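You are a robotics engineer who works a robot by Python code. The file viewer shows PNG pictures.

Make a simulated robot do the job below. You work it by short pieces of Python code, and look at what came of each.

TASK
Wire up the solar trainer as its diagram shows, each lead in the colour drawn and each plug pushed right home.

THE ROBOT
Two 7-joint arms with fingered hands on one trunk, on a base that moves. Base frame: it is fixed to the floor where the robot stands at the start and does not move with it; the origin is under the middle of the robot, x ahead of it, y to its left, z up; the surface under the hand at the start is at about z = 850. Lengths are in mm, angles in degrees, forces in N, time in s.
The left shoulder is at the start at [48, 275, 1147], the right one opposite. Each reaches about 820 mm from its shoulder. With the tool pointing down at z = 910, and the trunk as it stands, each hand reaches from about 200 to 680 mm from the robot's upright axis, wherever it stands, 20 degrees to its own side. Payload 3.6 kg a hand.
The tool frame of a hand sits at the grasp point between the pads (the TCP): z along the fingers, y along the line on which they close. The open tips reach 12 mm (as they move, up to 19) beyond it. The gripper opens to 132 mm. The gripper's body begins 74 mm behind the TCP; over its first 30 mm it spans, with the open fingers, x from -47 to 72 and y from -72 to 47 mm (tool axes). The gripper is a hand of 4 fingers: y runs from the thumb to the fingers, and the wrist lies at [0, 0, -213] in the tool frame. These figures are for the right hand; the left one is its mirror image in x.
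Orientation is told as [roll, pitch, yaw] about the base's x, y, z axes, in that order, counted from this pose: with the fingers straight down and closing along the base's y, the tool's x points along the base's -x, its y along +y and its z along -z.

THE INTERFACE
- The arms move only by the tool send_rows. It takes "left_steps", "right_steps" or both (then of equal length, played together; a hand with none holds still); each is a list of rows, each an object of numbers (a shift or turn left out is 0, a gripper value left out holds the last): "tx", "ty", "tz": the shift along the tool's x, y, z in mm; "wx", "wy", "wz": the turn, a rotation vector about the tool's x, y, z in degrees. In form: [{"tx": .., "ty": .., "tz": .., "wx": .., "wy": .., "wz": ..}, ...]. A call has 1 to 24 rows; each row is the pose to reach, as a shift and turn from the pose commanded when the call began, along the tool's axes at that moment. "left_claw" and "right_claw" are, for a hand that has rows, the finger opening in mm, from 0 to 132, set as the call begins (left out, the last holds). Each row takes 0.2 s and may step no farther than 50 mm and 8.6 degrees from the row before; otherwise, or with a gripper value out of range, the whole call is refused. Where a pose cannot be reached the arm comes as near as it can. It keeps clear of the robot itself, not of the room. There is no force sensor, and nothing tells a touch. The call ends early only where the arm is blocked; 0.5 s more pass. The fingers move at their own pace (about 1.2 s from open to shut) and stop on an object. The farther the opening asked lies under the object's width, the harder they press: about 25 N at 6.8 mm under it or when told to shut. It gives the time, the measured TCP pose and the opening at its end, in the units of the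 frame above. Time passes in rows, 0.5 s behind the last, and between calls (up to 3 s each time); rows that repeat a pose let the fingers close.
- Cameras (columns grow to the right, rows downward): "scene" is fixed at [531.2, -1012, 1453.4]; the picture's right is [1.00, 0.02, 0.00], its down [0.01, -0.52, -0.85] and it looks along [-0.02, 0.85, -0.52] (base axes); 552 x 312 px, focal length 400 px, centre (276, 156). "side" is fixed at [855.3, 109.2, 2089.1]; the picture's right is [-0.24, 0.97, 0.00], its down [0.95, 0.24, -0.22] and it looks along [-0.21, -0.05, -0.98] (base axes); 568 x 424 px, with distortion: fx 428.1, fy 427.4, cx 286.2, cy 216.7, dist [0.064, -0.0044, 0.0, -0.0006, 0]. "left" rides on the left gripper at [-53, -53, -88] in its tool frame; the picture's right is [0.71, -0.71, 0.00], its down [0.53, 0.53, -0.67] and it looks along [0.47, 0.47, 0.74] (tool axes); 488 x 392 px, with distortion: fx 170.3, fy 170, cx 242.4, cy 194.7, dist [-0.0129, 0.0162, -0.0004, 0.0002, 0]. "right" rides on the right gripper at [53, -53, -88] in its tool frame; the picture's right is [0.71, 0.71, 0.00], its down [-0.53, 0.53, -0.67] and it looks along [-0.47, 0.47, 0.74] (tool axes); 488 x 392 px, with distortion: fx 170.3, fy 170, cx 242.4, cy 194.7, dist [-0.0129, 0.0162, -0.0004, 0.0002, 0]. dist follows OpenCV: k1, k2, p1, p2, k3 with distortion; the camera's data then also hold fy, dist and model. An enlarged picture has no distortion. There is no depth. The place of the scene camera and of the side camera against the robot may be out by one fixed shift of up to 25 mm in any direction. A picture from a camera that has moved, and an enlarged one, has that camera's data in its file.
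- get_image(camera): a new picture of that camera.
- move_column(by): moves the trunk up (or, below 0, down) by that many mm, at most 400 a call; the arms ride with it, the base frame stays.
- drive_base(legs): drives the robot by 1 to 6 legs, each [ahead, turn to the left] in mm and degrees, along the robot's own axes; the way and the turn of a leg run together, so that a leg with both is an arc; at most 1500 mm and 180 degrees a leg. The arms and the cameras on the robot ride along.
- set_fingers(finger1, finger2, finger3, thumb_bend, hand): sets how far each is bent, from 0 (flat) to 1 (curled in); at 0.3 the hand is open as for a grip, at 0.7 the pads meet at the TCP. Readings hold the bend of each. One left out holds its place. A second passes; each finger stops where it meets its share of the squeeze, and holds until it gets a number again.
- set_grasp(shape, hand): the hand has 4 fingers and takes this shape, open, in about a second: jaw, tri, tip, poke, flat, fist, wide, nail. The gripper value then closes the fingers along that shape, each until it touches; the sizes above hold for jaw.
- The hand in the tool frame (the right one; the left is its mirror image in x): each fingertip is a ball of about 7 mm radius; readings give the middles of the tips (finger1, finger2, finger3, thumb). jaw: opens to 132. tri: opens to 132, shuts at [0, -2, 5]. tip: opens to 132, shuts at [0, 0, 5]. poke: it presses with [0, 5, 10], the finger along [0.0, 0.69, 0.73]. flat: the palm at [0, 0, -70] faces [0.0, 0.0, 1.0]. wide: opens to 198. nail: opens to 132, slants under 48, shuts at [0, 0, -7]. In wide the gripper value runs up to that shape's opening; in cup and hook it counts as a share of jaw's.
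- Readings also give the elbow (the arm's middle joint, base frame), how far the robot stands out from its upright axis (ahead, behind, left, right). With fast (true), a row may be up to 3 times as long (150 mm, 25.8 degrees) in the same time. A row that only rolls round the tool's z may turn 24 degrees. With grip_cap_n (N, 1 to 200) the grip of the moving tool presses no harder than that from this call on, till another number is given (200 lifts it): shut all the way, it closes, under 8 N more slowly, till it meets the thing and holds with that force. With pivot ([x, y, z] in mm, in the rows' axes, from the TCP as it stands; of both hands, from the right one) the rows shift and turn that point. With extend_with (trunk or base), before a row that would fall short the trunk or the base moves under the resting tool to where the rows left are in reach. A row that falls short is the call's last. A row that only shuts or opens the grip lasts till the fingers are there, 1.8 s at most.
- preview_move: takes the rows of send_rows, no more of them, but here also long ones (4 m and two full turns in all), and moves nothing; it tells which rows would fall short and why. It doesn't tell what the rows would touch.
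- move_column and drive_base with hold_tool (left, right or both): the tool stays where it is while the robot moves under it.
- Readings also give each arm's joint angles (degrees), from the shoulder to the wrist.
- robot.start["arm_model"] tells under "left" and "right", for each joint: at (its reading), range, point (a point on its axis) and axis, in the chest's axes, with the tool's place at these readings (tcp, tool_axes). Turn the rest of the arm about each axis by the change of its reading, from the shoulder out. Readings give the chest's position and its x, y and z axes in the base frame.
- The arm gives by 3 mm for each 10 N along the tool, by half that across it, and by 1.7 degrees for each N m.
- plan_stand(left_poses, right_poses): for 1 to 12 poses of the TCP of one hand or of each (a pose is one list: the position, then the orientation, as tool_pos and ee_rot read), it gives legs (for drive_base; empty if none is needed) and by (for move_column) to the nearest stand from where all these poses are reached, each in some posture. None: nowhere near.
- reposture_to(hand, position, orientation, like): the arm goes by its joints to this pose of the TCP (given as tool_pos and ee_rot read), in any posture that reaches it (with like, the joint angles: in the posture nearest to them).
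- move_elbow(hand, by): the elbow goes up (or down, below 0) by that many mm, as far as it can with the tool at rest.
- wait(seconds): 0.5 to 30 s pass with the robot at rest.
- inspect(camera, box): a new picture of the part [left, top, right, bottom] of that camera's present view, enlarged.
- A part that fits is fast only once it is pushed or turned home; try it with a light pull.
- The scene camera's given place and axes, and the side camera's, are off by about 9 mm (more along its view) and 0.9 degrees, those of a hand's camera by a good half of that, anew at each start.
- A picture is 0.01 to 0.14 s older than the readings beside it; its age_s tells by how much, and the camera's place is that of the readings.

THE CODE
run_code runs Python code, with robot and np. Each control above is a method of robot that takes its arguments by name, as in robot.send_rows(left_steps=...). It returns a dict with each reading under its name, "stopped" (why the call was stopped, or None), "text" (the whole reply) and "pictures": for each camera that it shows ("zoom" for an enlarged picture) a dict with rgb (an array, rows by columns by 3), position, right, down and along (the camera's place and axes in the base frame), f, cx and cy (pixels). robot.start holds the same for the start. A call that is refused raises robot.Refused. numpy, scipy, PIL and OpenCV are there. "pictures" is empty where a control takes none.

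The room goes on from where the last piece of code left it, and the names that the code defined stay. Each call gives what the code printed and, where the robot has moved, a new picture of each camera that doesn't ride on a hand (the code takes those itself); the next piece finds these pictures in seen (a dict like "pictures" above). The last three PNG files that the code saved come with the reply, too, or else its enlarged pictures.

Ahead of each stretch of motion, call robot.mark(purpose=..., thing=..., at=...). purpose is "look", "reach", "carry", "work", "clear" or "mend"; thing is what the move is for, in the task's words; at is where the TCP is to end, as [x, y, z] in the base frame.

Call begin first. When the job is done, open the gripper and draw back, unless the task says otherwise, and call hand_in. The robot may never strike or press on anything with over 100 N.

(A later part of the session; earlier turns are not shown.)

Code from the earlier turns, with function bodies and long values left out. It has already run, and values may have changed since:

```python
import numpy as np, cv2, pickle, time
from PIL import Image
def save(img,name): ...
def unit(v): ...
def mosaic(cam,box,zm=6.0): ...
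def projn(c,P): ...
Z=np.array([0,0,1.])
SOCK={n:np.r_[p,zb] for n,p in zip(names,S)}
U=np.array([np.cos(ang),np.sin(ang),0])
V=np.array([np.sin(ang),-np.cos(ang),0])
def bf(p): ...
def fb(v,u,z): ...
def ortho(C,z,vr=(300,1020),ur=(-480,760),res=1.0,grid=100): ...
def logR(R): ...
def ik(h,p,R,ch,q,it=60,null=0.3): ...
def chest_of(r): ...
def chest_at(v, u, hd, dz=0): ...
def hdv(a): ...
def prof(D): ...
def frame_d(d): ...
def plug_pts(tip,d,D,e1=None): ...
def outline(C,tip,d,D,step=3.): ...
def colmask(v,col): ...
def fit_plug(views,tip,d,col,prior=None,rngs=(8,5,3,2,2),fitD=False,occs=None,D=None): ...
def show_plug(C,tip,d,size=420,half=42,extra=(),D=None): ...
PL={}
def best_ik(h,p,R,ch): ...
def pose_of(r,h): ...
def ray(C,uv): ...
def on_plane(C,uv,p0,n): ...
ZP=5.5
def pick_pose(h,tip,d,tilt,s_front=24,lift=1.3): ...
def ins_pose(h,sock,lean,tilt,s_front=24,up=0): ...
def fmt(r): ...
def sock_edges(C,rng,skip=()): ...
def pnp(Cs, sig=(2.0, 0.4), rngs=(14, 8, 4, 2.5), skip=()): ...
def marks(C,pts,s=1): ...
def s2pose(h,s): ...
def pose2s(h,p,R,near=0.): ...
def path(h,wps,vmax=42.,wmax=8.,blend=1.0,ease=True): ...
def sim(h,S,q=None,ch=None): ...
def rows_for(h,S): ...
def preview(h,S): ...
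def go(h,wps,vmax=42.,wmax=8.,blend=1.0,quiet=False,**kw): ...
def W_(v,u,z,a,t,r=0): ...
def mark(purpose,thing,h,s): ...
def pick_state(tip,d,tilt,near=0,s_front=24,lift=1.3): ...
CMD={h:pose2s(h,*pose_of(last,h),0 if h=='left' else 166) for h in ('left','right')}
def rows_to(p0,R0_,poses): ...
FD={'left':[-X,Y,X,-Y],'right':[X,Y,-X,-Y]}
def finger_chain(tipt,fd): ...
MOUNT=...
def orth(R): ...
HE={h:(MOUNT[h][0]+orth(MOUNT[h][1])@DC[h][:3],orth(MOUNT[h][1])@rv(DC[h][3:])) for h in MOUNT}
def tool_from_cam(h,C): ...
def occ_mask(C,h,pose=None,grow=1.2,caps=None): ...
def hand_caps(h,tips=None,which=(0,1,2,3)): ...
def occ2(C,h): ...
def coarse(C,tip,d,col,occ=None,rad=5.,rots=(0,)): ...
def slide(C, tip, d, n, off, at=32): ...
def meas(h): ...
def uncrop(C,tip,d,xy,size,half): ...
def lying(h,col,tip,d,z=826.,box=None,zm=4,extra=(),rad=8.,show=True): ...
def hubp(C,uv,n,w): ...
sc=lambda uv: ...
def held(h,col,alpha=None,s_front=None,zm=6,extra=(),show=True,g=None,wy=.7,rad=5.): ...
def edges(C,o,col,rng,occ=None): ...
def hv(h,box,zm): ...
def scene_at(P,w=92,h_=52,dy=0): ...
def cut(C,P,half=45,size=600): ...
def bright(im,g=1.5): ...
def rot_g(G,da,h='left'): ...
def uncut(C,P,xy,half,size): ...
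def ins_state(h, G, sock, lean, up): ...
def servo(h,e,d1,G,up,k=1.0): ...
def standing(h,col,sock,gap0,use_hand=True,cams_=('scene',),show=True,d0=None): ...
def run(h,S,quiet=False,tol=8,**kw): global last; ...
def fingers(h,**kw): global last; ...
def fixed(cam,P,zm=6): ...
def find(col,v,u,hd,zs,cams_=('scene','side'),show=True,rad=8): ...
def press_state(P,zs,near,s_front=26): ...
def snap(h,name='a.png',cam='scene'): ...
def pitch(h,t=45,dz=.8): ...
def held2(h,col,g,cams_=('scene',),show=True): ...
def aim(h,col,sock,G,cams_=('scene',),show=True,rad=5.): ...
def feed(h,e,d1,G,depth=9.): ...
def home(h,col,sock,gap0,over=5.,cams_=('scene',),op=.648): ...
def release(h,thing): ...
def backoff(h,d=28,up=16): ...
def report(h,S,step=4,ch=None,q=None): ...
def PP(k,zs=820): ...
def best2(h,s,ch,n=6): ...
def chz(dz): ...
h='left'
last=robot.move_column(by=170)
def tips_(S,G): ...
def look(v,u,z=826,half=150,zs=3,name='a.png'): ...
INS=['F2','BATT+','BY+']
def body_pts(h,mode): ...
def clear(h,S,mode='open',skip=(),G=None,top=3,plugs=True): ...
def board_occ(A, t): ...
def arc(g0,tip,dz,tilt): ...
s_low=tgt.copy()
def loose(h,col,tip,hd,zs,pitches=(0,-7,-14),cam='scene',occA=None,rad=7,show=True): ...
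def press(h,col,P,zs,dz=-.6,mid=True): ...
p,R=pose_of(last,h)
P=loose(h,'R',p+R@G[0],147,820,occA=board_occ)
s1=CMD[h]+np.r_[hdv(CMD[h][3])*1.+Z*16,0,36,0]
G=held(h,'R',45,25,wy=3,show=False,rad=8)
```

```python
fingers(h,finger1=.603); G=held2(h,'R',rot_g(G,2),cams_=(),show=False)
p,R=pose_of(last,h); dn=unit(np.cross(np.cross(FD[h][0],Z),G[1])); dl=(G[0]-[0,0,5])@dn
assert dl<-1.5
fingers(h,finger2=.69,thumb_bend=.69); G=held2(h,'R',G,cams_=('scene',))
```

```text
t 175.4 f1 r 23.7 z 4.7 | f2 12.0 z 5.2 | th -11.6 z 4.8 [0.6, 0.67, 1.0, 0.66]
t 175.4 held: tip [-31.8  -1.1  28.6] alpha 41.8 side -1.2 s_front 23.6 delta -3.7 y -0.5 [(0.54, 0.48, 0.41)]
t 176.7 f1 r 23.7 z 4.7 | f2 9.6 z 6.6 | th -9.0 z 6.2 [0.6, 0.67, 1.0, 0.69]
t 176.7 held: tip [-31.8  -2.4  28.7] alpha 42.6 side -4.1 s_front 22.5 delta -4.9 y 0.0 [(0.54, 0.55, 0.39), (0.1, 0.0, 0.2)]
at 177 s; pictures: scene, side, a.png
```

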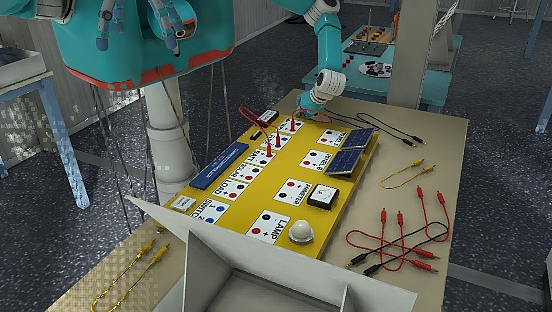

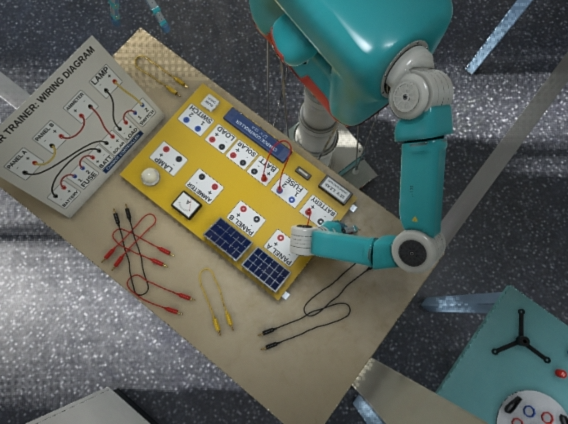

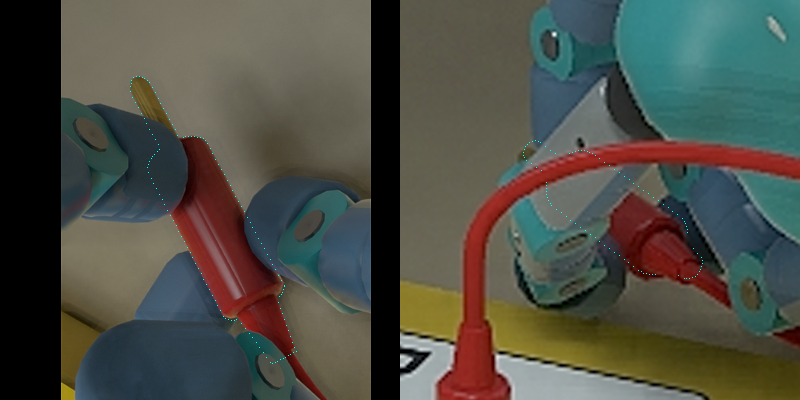

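```python
hs=ins_state(h,G,'F1',12,8); print(bf(hs[:3]),hs[3:])
wps=[W_(456,476,882,143,34),W_(478,465,938,100,-4),W_(512,385,958,38,-38),hs+np.r_[V*10+Z*32,0,0,0],hs+[0,0,10,0,0,0],hs]
S=path(h,[CMD[h]]+wps); o=report(h,S,3); print(preview(h,S), clear(h,S[1:],'grip',G=G,top=4))
```

```text
[475.82 278.99 897.15] [ 12.   -47.42   4.08]
rows 22 max err 0.0 min margin 7
[458 472 860] [144.  38.] [ 41  63 -79 105 -99  92 120] 0.0 elbow [ 465  616 1190] wrist [ 566  394 1033]
[464 472 902] [128.  20.] [  45   76  -82  126 -111   81  116] 0.0 elbow [ 448  654 1252] wrist [ 510  412 1107]
[473 467 925] [110.   5.] [  42   89  -80  136 -119   65   99] 0.0 elbow [ 409  686 1297] wrist [ 479  451 1143]
[483 452 941] [90. -9.] [  39   97  -78  135 -111   47   68] 0.0 elbow [ 382  698 1328] wrist [ 483  488 1157]
[495 425 948] [ 69. -21.] [ 41  94 -76 127 -86  44  28] 0.0 elbow [ 392  694 1320] wrist [ 522  498 1152]
[506 398 955] [ 48. -32.] [ 43  85 -73 114 -66  58  -5] 0.0 elbow [ 424  676 1287] wrist [ 584  485 1139]
[500 338 945] [ 26. -42.] [ 50  66 -75 101 -62  75 -17] 0.0 elbow [ 485  612 1233] wrist [ 634  398 1107]
[476 279 897] [ 12. -47.] [ 54  48 -83  87 -64  80 -23] 0.0 elbow [ 520  527 1185] wrist [ 635  302 1045]
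[476 279 897] [ 12. -47.] [ 54  48 -83  87 -64  80 -23] 0.0 elbow [ 520  527 1185] wrist [ 635  302 1045]
every row is in reach [(8.0, 'board', 20, 'pin'), (15.1, 'F2', 20, 'c10'), (25.4, 'BY+', 17, 'pin'), (38.0, 'table', 20, 'pin')]
at 177 s; pictures: scene, side
```

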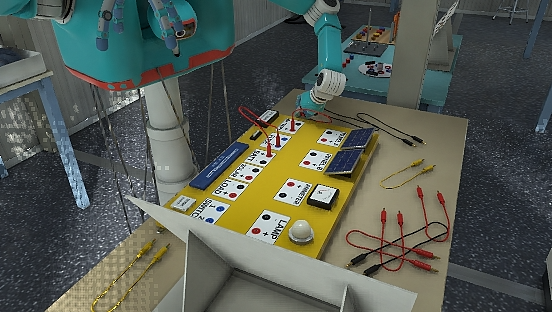

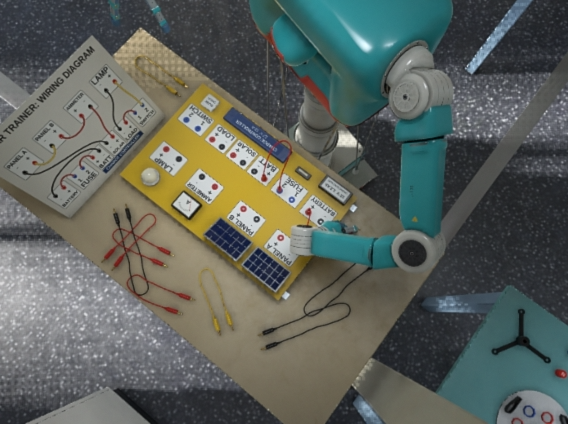

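```python
mark('carry','red lead to FUSE 1',h,hs)
go(h,wps)
e,d1,G,views=aim(h,'R','F1',G)
look(480,310,z=890,half=130,name='b.png')
```

```text
t 181.7 at [474.6 280.2 898.3] [ 12.  -47.4   3.9] err [-1.2  1.3  1.1] q [ 50  48 -76  89 -68  84 -20]
t 181.7 pnp [ 0.7 -0.6 -0.3] 3 | tip-socket [-4.19 -2.09  7.99] lean [-10.5  -6.5] [(0.72, 0.46, 0.15), (1.0, 0.46, 0.61)] | in hand [-29.5  -4.3  31.8] shift [ 2.3 -1.9  3.1] off [-7.7 -0.5 -5.5]
at 182 s; pictures: scene, side, a.png, b.png
```

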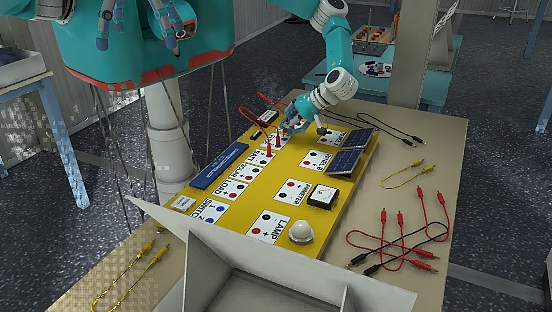

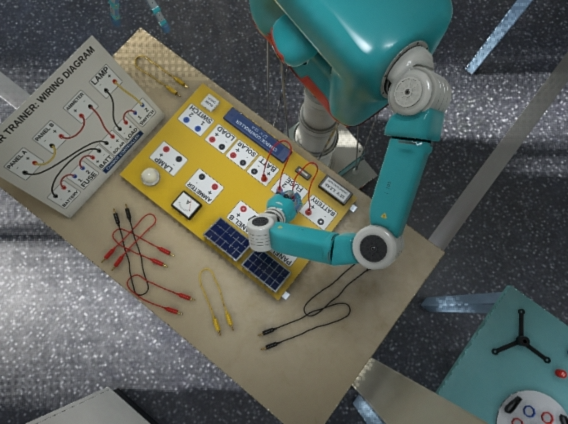

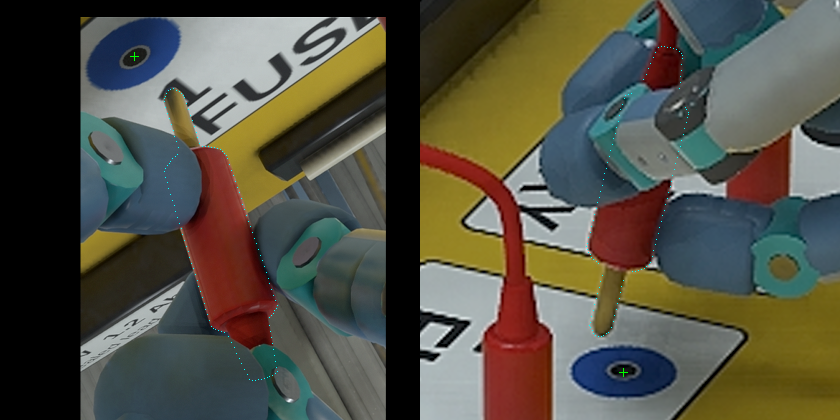

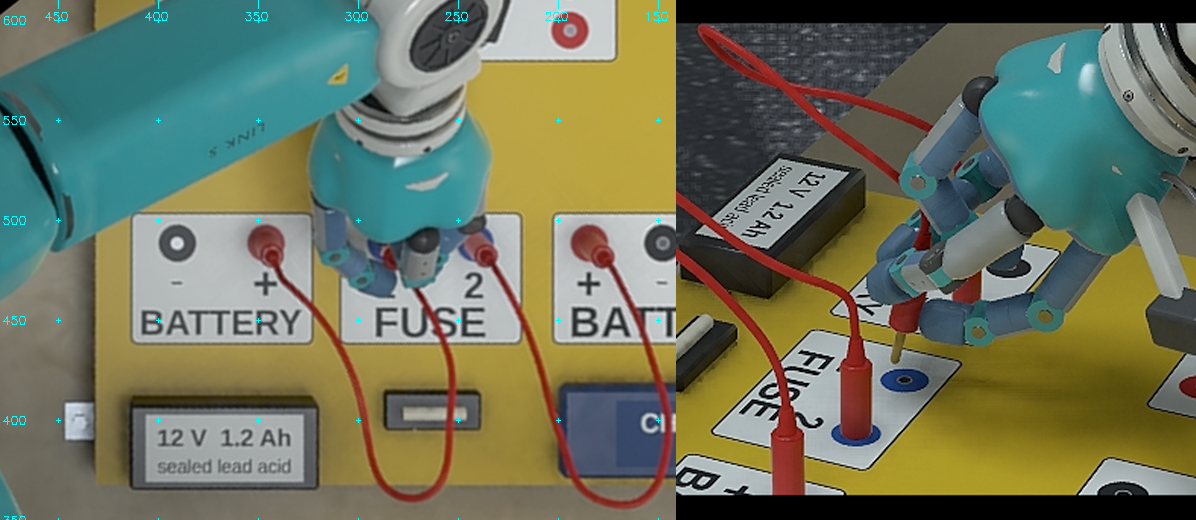

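```python
print(last['left_fingertips'],last['left_bend'])
s1=servo(h,e,d1,G,4.5); print(s1[3:],bf(s1[:3]),clear(h,[s1,s1-[0,0,14,0,0,0]],'grip'))
mark('work','red plug into FUSE 1',h,s1-[0,0,14,0,0,0])
go(h,[s1])
e,d1,G,views=aim(h,'R','F1',G)
```

```text
[[-25.5, 0.0, 5.0], [0.4, 8.9, 6.4], [-18.2, 0.5, -39.2], [-0.1, -5.9, 6.4]] [0.59, 0.68, 1.0, 0.7]
[ 13.25 -35.7    8.17] [472.8  276.59 892.74] [(6.0, 'F2', 1, 'c10'), (9.5, 'board', 1, 'c2'), (23.8, 'BY+', 1, 'c3')]
t 182.8 at [473.4 276.2 893.8] [ 13.2 -35.8   7.9] err [ 0.6 -0.4  1. ] q [ 53  49 -79  98 -78  80  -7]
t 182.8 pnp [0.  1.  0.4] 4 | tip-socket [ 0.98 -0.68  5.12] lean [ 0.6 -0.4] [(0.35, 0.39, 0.16), (1.0, 0.42, 0.62)] | in hand [-29.5  -4.2  32.2] shift [0.  0.1 0.4] off [-7.1 -0.1 -5.2]
at 183 s; pictures: scene, side, a.png
```

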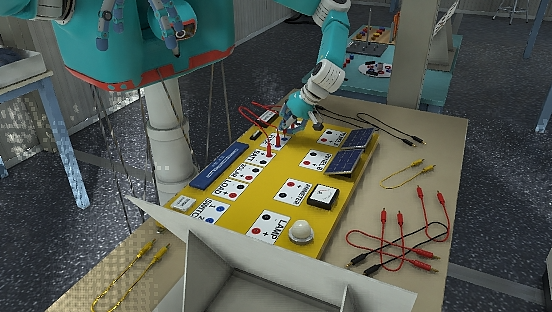

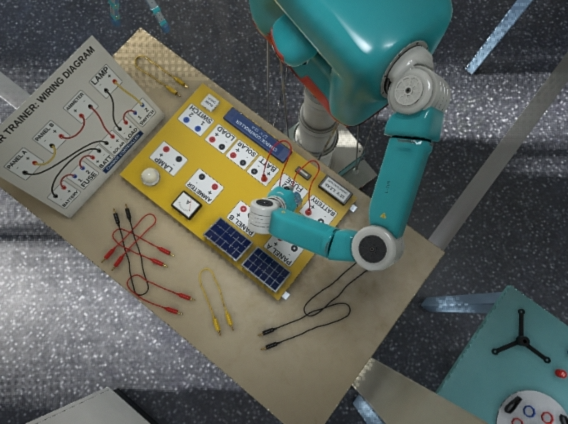

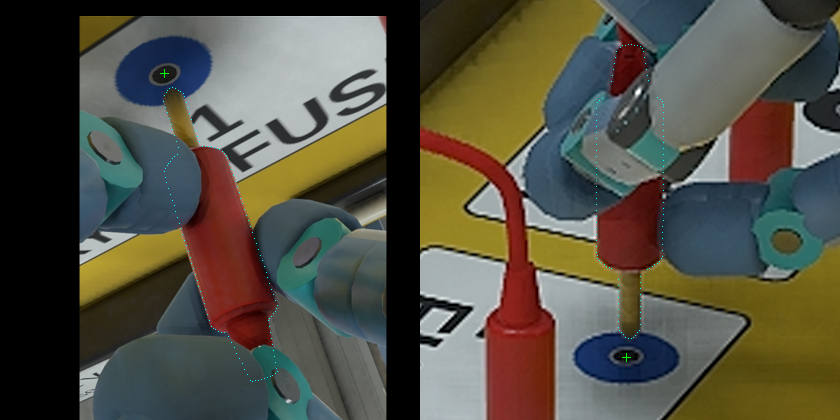

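```python
feed(h,e,d1,G,depth=9.5); _=standing(h,'R','F1',8)
```

```text
t 184.3 at [473.1 279.2 880.3] [ 13.1 -36.6   8.8] err [0.9 2.2 2.2] q [ 52  48 -80  95 -78  80  -8]
t 184.3 F1 gap 11.34 lean [-0.28 -2.61] [(0.13, 0.52, 0.13), (0.35, 0.06, 0.0)] pinch rel. socket [-7.41 -2.58 29.74]
at 185 s; pictures: scene, side, a.png
```

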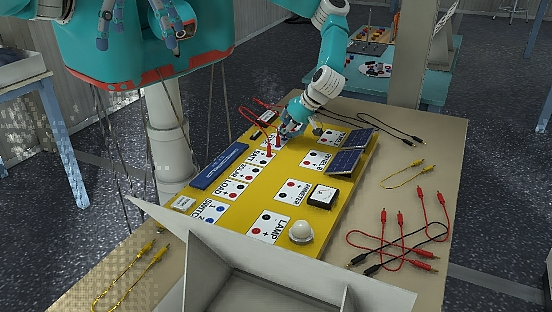

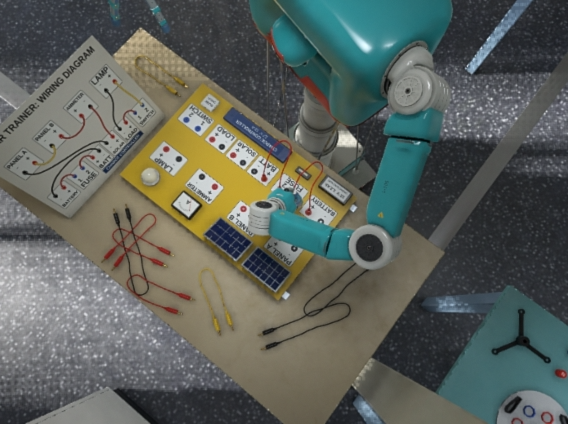

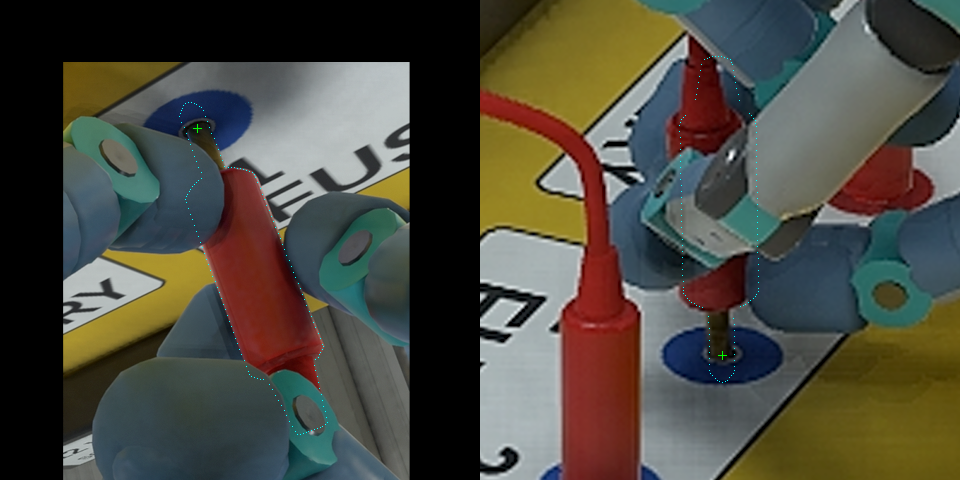

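```python
t1,d1,gap,(p,R)=standing(h,'R','F1',10.5,d0=unit(-Z+V*.06+U*.04)); print(last['left_fingertips'])
```

```text
t 184.3 F1 gap 10.82 lean [-3.96 -1.57] [(0.13, 0.39, 0.16), (0.57, 0.34, 0.75)] pinch rel. socket [-7.43 -2.59 29.75]
[[-23.4, 0.3, 4.9], [-0.2, 10.1, 5.1], [-16.1, -0.2, -38.7], [0.2, -11.4, 4.2]]
at 185 s; pictures: a.png
```

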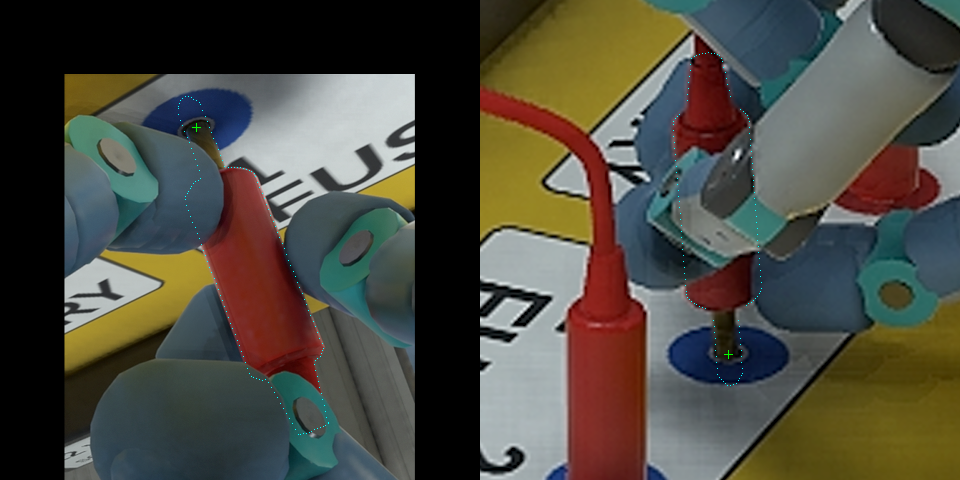

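```python
s=CMD[h]+np.r_[V*2.2+U*.6-Z*4,0,0,0]
run(h,[CMD[h]+np.r_[V*1.8+U*.5-Z*1.5,0,0,0],s]); t1,d1,gap,(p,R)=standing(h,'R','F1',8,d0=unit(-Z+V*.02)); print(last['left_fingertips'])
```

```text
t 185.6 at [473.3 278.8 876.8] [ 12.9 -36.7   8.8] err [-1.1  1.2  2.7] q [ 52  47 -80  94 -78  80  -9]
t 185.6 F1 gap 10.56 lean [ 3.13 -0.15] [(0.1, 0.36, 0.0), (0.61, 0.37, 0.19)] pinch rel. socket [-6.37 -2.63 26.86]
[[-25.0, -0.4, 4.9], [0.4, 6.4, 5.0], [-17.8, -0.4, -39.8], [0.2, -6.6, 5.0]]
at 186 s; pictures: scene, side, a.png
```

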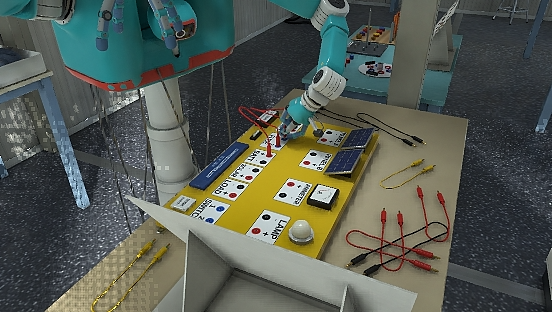

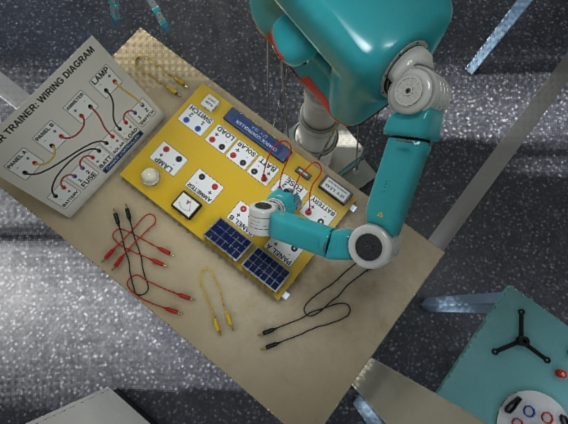

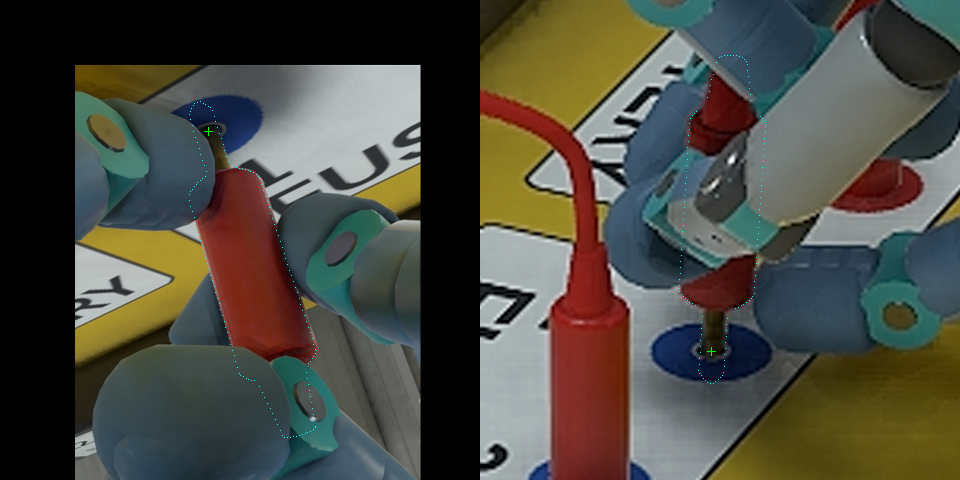

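```python
fingers(h,finger1=.57,finger2=.648,thumb_bend=.648)
t1,d1,gap,(p,R)=standing(h,'R','F1',10.5); i0=np.array(Image.open('a.png'))
look(480,300,z=890,half=80,name='b.png')
```

```text
t 186.5 f1 r 28.6 z 5.4 | f2 16.6 z 5.8 | th -16.4 z 4.6 [0.56, 0.64, 1.0, 0.63]
t 186.5 F1 gap 10.70 lean [1.34 2.28] [(0.13, 0.52, 0.0), (0.4, 0.21, 0.12)] pinch rel. socket [-5.78 -2.09 25.56]
at 187 s; pictures: scene, side, a.png, b.png
```

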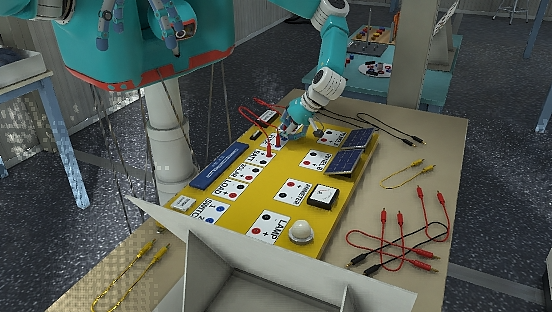

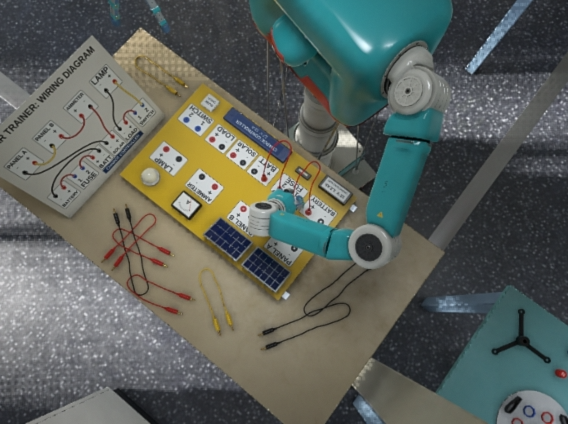

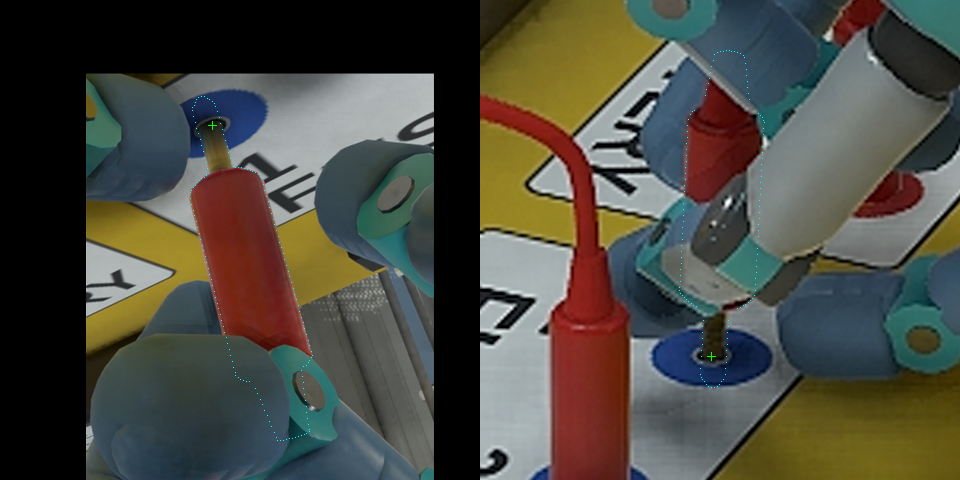

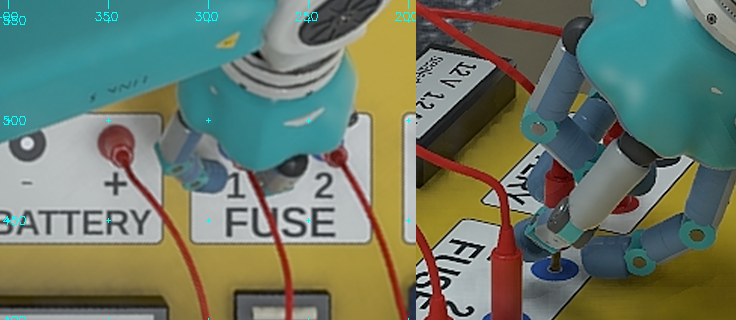

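```python
pc=p+R[:,2]*ZP; top=t1-d1*(48+6.8)
s1=CMD[h].copy(); s1[:3]+=top-pc; s1[5]=0
a=CMD[h]+np.r_[V*5+U*1+Z*7,0,0,0]; b=s1.copy(); b[2]-=7; b[5]=5
run(h,[a,b,s1]); t1,d1,gap,(p,R)=standing(h,'R','F1',10.5)
```

```text
t 187.7 at [481.6 283.8 899.4] [ 13.2 -36.5  -0.2] err [0.1 1.6 1.3] q [ 50  54 -76 100 -77  76 -15]
t 187.7 F1 gap 10.72 lean [1.91 2.81] [(0.0, 0.96, 0.72), (0.65, 0.7, 0.0)] pinch rel. socket [ 1.39  3.13 49.34]
at 188 s; pictures: scene, side, a.png
```

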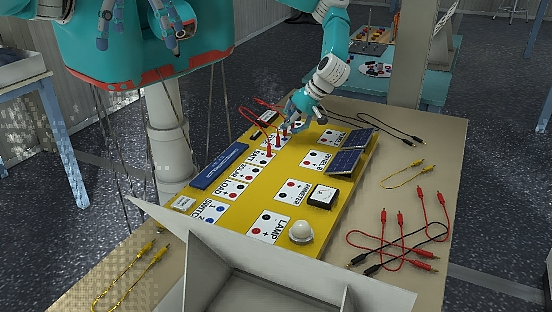

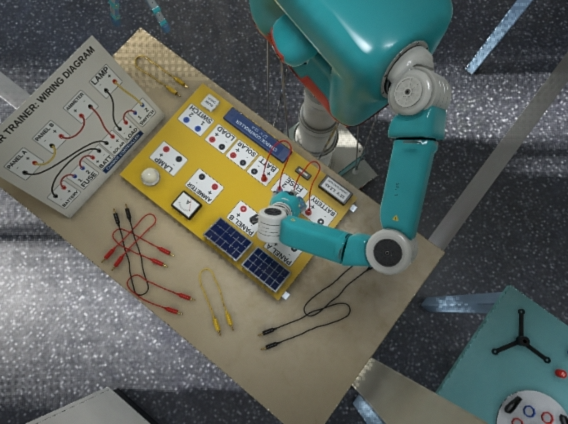

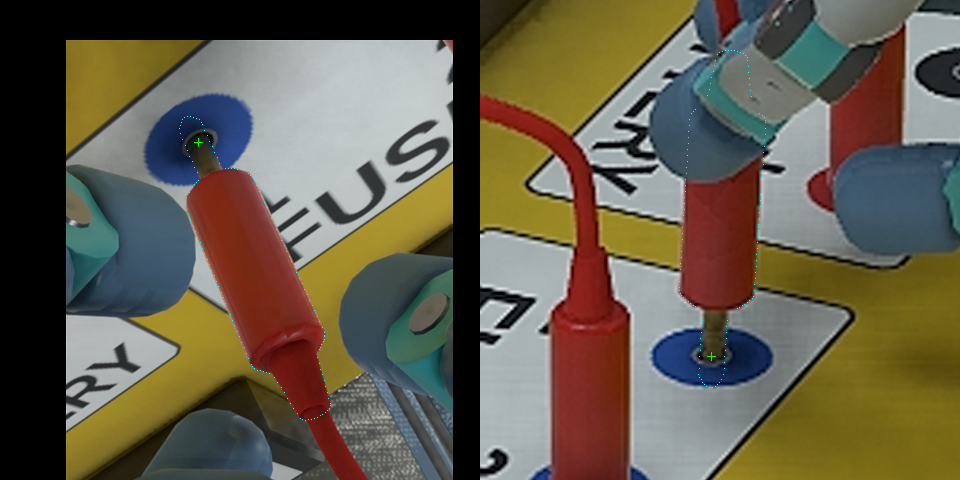

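```python
def push(h,col,sock,pc,over=6.5,cams_=('scene',)):
    s1=CMD[h].copy(); dxy=SOCK[sock]-pc; dxy[2]=0
    end=s1.copy(); end[:3]+=SOCK[sock]+Z*(37.6-over)-pc
    a=s1.copy(); a[:3]+=dxy-Z*1.5
    n=int(np.ceil((a[2]-end[2])/4)); rest=end+[0,0,over+1,0,0,0]
    run(h,[a]+[a+(end-a)*(i+1)/n for i in range(n)]+[end,end,rest],tol=12)
    return standing(h,col,sock,0.3,cams_=cams_)
fingers(h,finger2=.695,thumb_bend=.695)
t1,d1,gap,_=push(h,'R','F1',p+R[:,2]*ZP); INS.append('F1')
```

```text
t 188.6 f1 r 30.4 z 5.4 | f2 8.4 z 5.5 | th -8.7 z 4.6 [0.56, 0.69, 1.0, 0.68]
t 190.9 at [480.5 279.8 887.3] [ 13.  -36.5  -0.1] err [ 0.4  0.7 -0. ] q [ 49  52 -76  99 -78  75 -15]
t 190.9 F1 gap 0.00 lean [0.61 0.45] [(0.03, 0.54, 0.34), (0.0, 0.75, 0.0)] pinch rel. socket [ 0.38 -0.58 38.64]
at 191 s; pictures: scene, side, a.png
```

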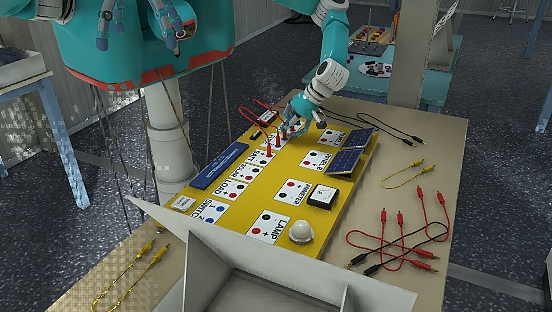

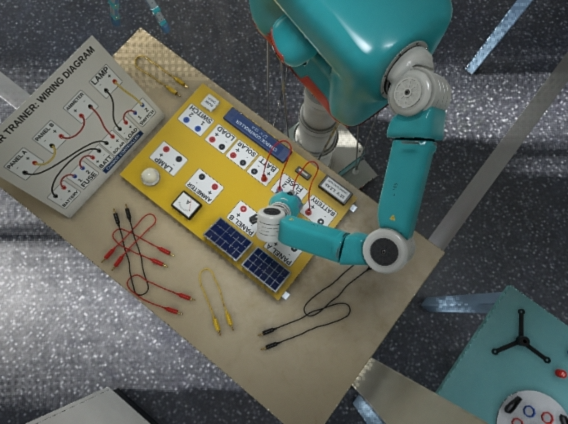

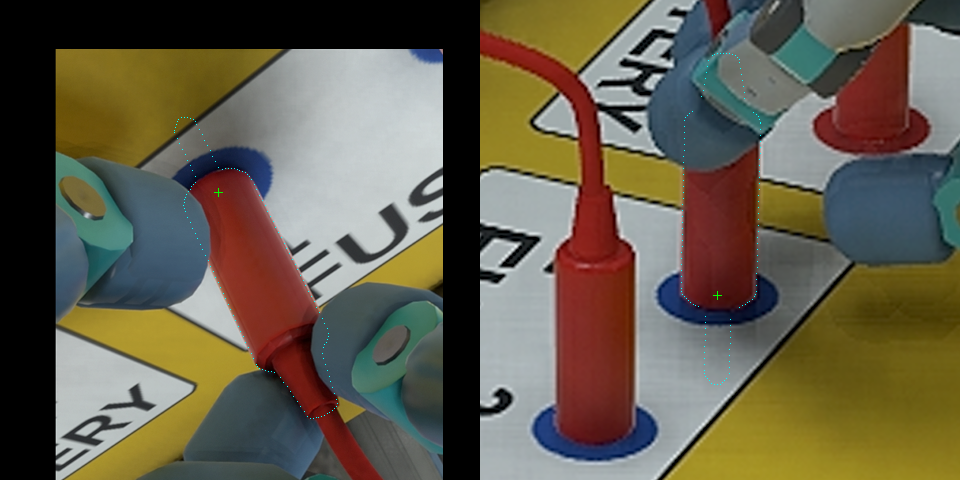

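```python
A=fixed('side',fb(690,535,822),6); o=ortho(A,822,vr=(600,770),ur=(450,640),res=.25,grid=50)
B=fixed('scene',fb(690,535,822),6); im=cut(B,fb(690,535,822),80,o.shape[0])
save(bright(np.hstack([o,im]),1.8),'a.png')
```

```text
at 191 s; pictures: a.png
```

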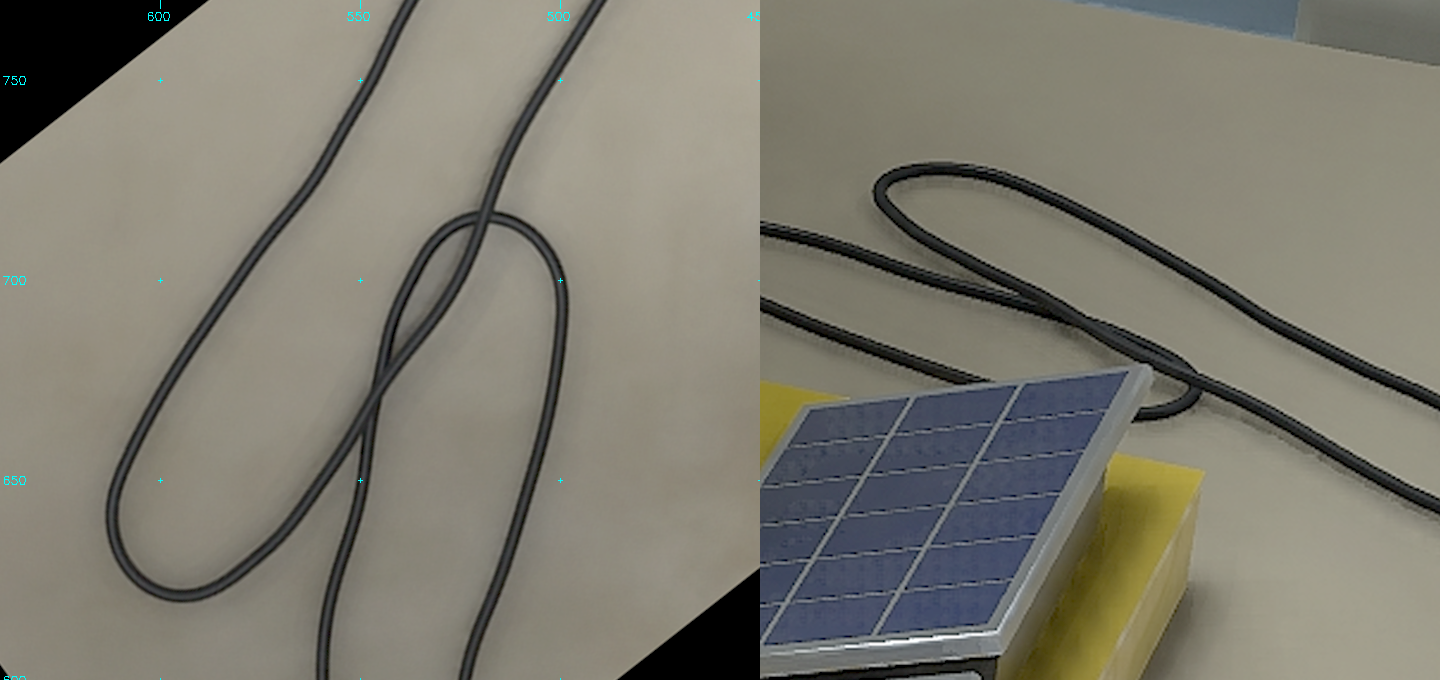

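```python
P=find('K',441,556,168,820,cams_=('side',)); print(bf(PL['K1a'][0]))
P=PL['K1a']; g=press_state(P,820,150); hov=g+[0,0,24,0,0,0]
wps=[backoff(h,32,16),W_(540,410,940,80,-18),hov+np.r_[V*10-U*15+Z*35,-20,-3,0],hov]
S=path(h,[CMD[h]]+wps); o=report(h,S,3); print(preview(h,S), clear(h,S[2:],'open'))
Gn=(np.array([-30,0,32.]),unit(np.array([-.68,0,.73])))
for ln in (90,110,130):
    s=ins_state(h,Gn,'BY-',ln,8); r=best2(h,s,chest_of(last)); print(ln,r[0].round(),round(r[1],1),round(r[2]),clear(h,[s,s-[0,0,16,0,0,0]],'open'))
```

```text
found tip [433.68 543.1  825.91] heading -139.5 pitch -0.2 mid z 826.0 [(0.16, 0.23, 0.0)]
[440.87 556.28 825.93]
rows 22 max err 0.0 min margin 16
[497 286 897] [ 15. -34.] [ 51  54 -76  98 -77  75 -15] 0.0 elbow [ 508  560 1191] wrist [ 616  317 1077]
[521 330 916] [ 37. -28.] [ 48  68 -74 108 -79  63   1] 0.0 elbow [ 477  622 1231] wrist [ 603  392 1110]
[531 373 929] [ 60. -23.] [ 44  80 -73 117 -85  53  22] 0.0 elbow [ 440  663 1267] wrist [ 573  445 1131]
[537 415 937] [ 83. -17.] [ 41  89 -73 123 -95  47  48] 0.0 elbow [ 410  685 1297] wrist [ 545  479 1145]
[522 455 921] [105. -11.] [  35   92  -73  128 -110   46   79] 0.0 elbow [ 391  696 1304] wrist [ 512  494 1135]
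[506 496 903] [128.  -4.] [  29   93  -71  128 -117   50  104] 0.0 elbow [ 380  701 1302] wrist [ 497  508 1121]
[491 533 883] [151.   2.] [  24   92  -69  123 -115   52  121] 0.0 elbow [ 373  704 1294] wrist [ 498  529 1101]
[482 548 853] [168.   5.] [  19   89  -66  117 -113   52  133] 0.0 elbow [ 369  705 1272] wrist [ 501  544 1070]
[482 548 853] [168.   5.] [  19   89  -66  117 -113   52  133] 0.0 elbow [ 369  705 1272] wrist [ 501  544 1070]
every row is in reach [(25.7, 'table', 19, 'c5'), (26.2, 'BY+', 0, 'c5'), (36.5, 'board', 0, 'c2')]
90 [ 13.  87. -63. 119. -61.  21.   9.] 0.0 25 [(-1.2, 'board', 1, 'c2'), (28.8, 'table', 1, 'c2'), (31.8, 'BY+', 1, 'c11')]
110 [  -9.   83.  -43.  126. -114.   14.   67.] 0.0 18 [(-1.2, 'board', 1, 'c2'), (26.0, 'BY+', 1, 'c5'), (28.8, 'table', 1, 'c2')]
130 [ -35.   42.   -5.  132. -132.   47.   68.] 0.0 12 [(-1.2, 'board', 1, 'c2'), (20.8, 'BY+', 1, 'c5'), (28.8, 'table', 1, 'c2')]
at 191 s; pictures: scene, side, b.png
```

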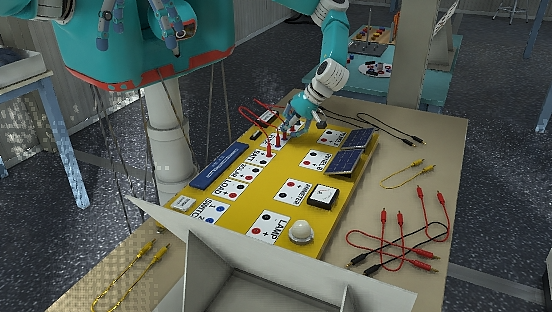

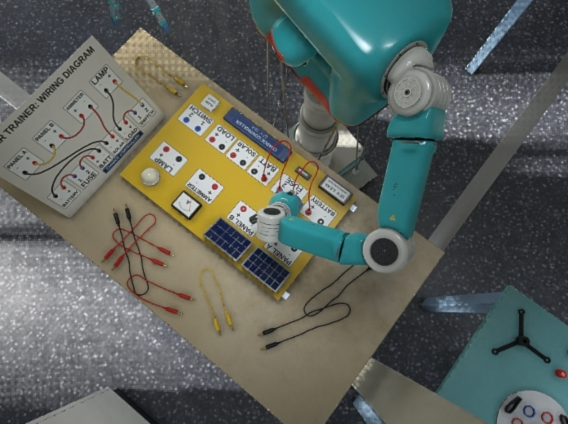

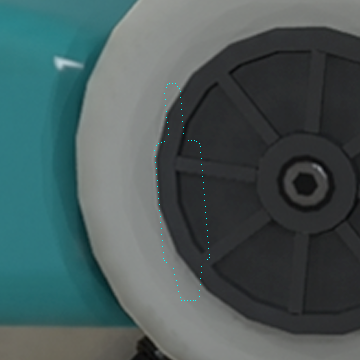

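```python
release(h,'red plug in FUSE 1')
mark('reach','black lead for BATTERY - to BATT -',h,hov)
go(h,wps)
P=lying(h,'K',*PL['K1a'],z=826,rad=6)
```

```text
t 191.8 f1 r 38.2 z 6.7 | f2 17.0 z 5.1 | th -17.0 z 5.7 [0.51, 0.64, 1.0, 0.64]
t 196.8 at [481.4 549.2 853.6] [168.4   5.2   0. ] err [-0.6  1.5  0.9] q [  25   90  -74  118 -112   49  134]
lying: moved [0.72 1.56 0.13] heading 164.1 (was 168.3) [(0.28, 0.27, 0.03)]
at 197 s; pictures: scene, side, a.png
```

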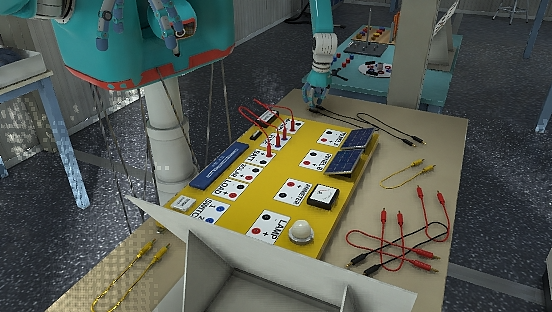

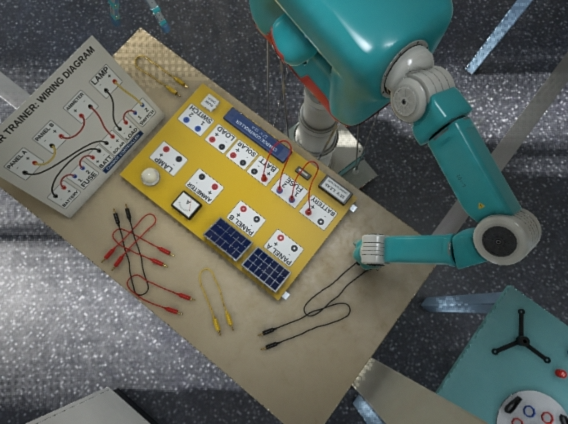

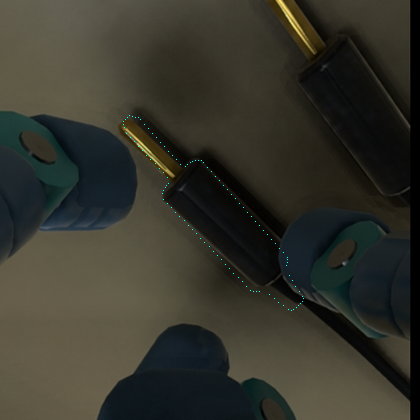

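```python
tip,d=PL['K1a']; C0=dict(robot.get_image(camera=h)['pictures'][h]); c=projn(C0,tip-d*26)
B=hv(h,[c[0]-40,c[1]-48,c[0]+40,c[1]+48],6); im=B['rgb'].astype(np.float32); print(im.shape)
f=cv2.GaussianBlur(im,(0,0),1.2)
for nm,pt in (('body',tip-d*30),('pin',tip-d*8),('shadow',tip-d*30+np.cross(Z,d)*9),('shadow2',tip-d*30-np.cross(Z,d)*9),('table',tip-d*30-np.cross(Z,d)*18)):
    uv=projn(B,pt).astype(int); print(nm,f[uv[1],uv[0]].round(1))
ratio=(f[...,2]+3)/(f[...,0]+3)
vis=np.clip((ratio-.5)/.8,0,1)*255
save(np.hstack([np.clip(im*3.5,0,255).astype(np.uint8),np.repeat(vis[...,None],3,2).astype(np.uint8)]),'a.png')
import dis,io,contextlib
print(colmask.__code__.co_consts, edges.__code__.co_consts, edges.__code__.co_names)
```

```text
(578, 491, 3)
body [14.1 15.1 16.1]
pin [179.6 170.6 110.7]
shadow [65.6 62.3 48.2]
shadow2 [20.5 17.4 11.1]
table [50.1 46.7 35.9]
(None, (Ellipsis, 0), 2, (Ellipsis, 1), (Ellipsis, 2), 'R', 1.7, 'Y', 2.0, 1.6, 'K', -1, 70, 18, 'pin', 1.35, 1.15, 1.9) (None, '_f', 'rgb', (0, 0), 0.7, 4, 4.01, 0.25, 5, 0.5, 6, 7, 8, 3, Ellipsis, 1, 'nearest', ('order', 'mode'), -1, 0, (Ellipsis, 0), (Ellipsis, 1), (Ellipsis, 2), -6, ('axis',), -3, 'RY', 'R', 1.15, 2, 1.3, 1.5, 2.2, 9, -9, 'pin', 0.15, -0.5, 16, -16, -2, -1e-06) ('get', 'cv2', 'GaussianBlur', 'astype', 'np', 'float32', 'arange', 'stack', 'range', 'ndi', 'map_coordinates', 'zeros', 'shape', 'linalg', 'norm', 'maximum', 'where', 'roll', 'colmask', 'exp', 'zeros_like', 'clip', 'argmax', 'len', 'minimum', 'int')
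at 197 s; pictures: a.png
```

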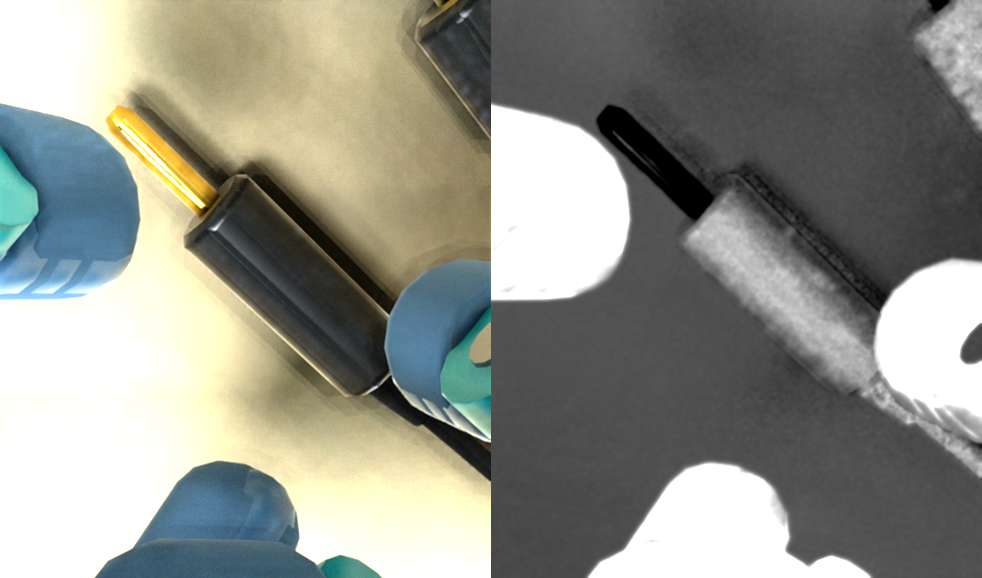

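```python
KMODE=[False]
def hv(h,box,zm):
    m=mosaic(h,box,zm); p,R=pose_of(last,h); m['given']=m['position']-R@MOUNT[h][0]-p; Rc=R@HE[h][1]
    m['position']=p+R@HE[h][0]; m['right'],m['down'],m['along']=Rc.T
    if KMODE[0]:
        im=m['rgb'].astype(np.float32); mx=im.max(2); gn=np.clip(200/np.percentile(mx[mx>0],85),1,3.5); m['gain']=gn
        m['rgb']=np.clip(im*gn,0,255).astype(np.uint8); m.pop('_f',None)
    return m
KMODE[0]=True
P=lying(h,'K',*PL['K1a'],z=826,rad=5)
```

```text
lying: moved [0.94 0.05 0.01] heading 168.7 (was 168.3) [(0.62, 0.44, 0.31)]
at 197 s; pictures: a.png
```

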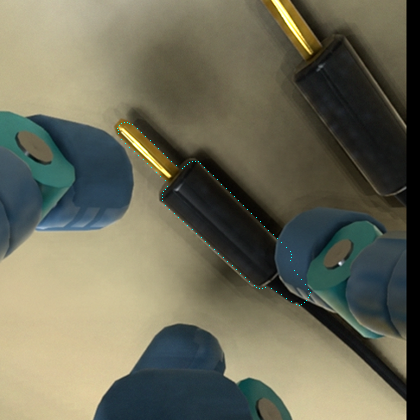

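```python
G=press(h,'K',P,820)
def hshow(h,G,name='a.png',cam='scene'):
    p,R=pose_of(last,h); box=[190,108,283,226] if h=='left' else [202,108,295,226]
    B=hv(h,box,5); t,d=p+R@G[0],R@G[1]; im=[show_plug(B,t,d,size=420,half=38)]
    if cam: im.append(bright(show_plug(fixed(cam,t-d*26),t,d,size=420,half=45),1.3))
    save(np.hstack(im),name)
hshow(h,G)
```

```text
t 198.3 at [482.2 548.6 827.7] [168.8   5.2   0.2] err [-1.4  2.   0.4] q [  24   86  -74  113 -114   48  135]
t 198.3 held: tip [-38.59   2.85  21.2 ] alpha 23.6 side 4.1 s_front 25.6 off [-0.42  0.2  -0.99] [(0.07, 0.9, 0.81)] z of axis 827.2 [-0.2 16.4  5.5] [ -0.1 -17.    5.7]
at 198 s; pictures: scene, side, a.png
```

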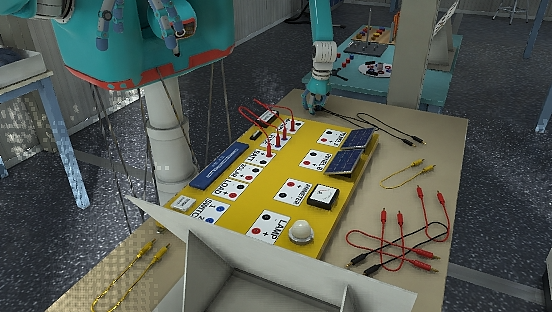

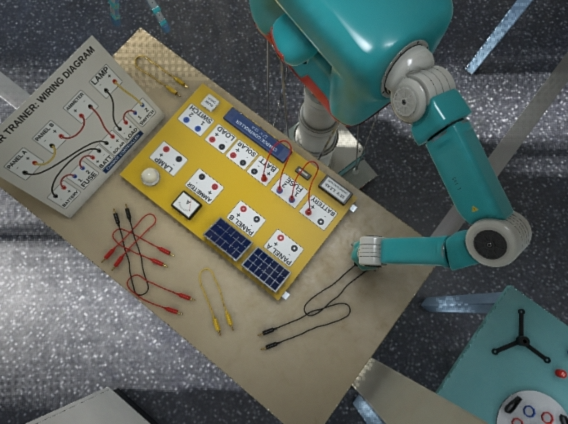

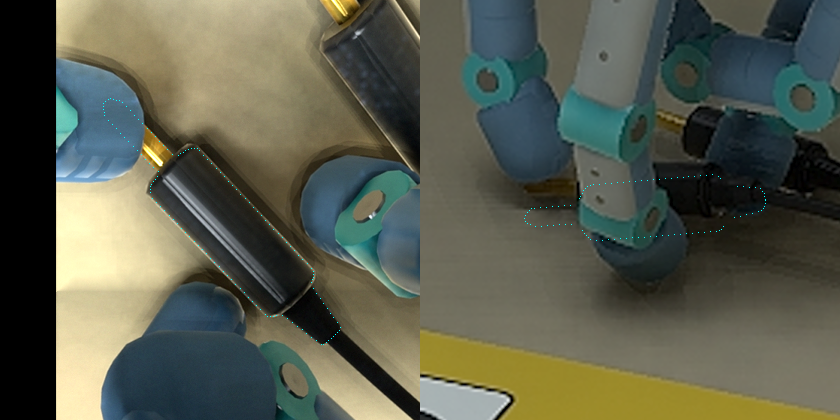

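```python
def rel(h,t,d,pose=None,tag=''):
    p,R=pose or pose_of(last,h); tips=np.array(last[h+'_fingertips']); c=(tips[1]+tips[3])/2
    tt,dt=R.T@(t-p),R.T@d; e=(tt-c)-dt*((tt-c)@dt); a=np.arctan2(dt[2],dt@FD[h][0]); n=FD[h][0]*np.sin(a)-Z*np.cos(a)
    o=dict(al=np.degrees(a),side=np.degrees(np.arcsin(dt[1])),sf=(tt-c)@dt-16,up=e@n,y=e[1],sep=tips[1,1]-tips[3,1],r1=abs(tips[0,0]))
    print(tag,'t',last['clock'],' '.join('%s %.1f'%kv for kv in o.items())); return (tt,dt),o
def pressed(h,col,zs,show=True):
    box=[196,112,277,224] if h=='left' else [208,112,289,224]
    B=hv(h,box,6); p,R=pose_of(last,h); m=occ2(B,h); a=np.radians(18); dt=FD[h][0]*np.cos(a)+Z*np.sin(a); tt=Z*1.+dt*42
    t0,d0=coarse(B,p+R@tt,R@dt,col,m,rots=(-8,-4,0,4,8),rad=7)
    r_=unit(t0-d0*16-B['position']); t0=t0+r_*((zs+6-(t0-d0*16)[2])/r_[2])
    t1,d1,q=fit_plug([B],t0,d0,col,prior=lambda t,d:[((t-d*16)[2]-zs-6)/.5,(d[2]+.2)/.1],occs=[m],rngs=(6,4,3,2,2))
    G,o=rel(h,t1,d1,tag='pressed %s'%q)
    if show: hshow(h,G)
    return G,o
G,o=pressed(h,'K',820)
```

```text
pressed [(0.08, 0.43, 0.79)] t 198.3 al 15.7 side -0.2 sf 25.9 up 2.9 y -0.8 sep 33.4 r1 37.5
at 198 s; pictures: a.png
```

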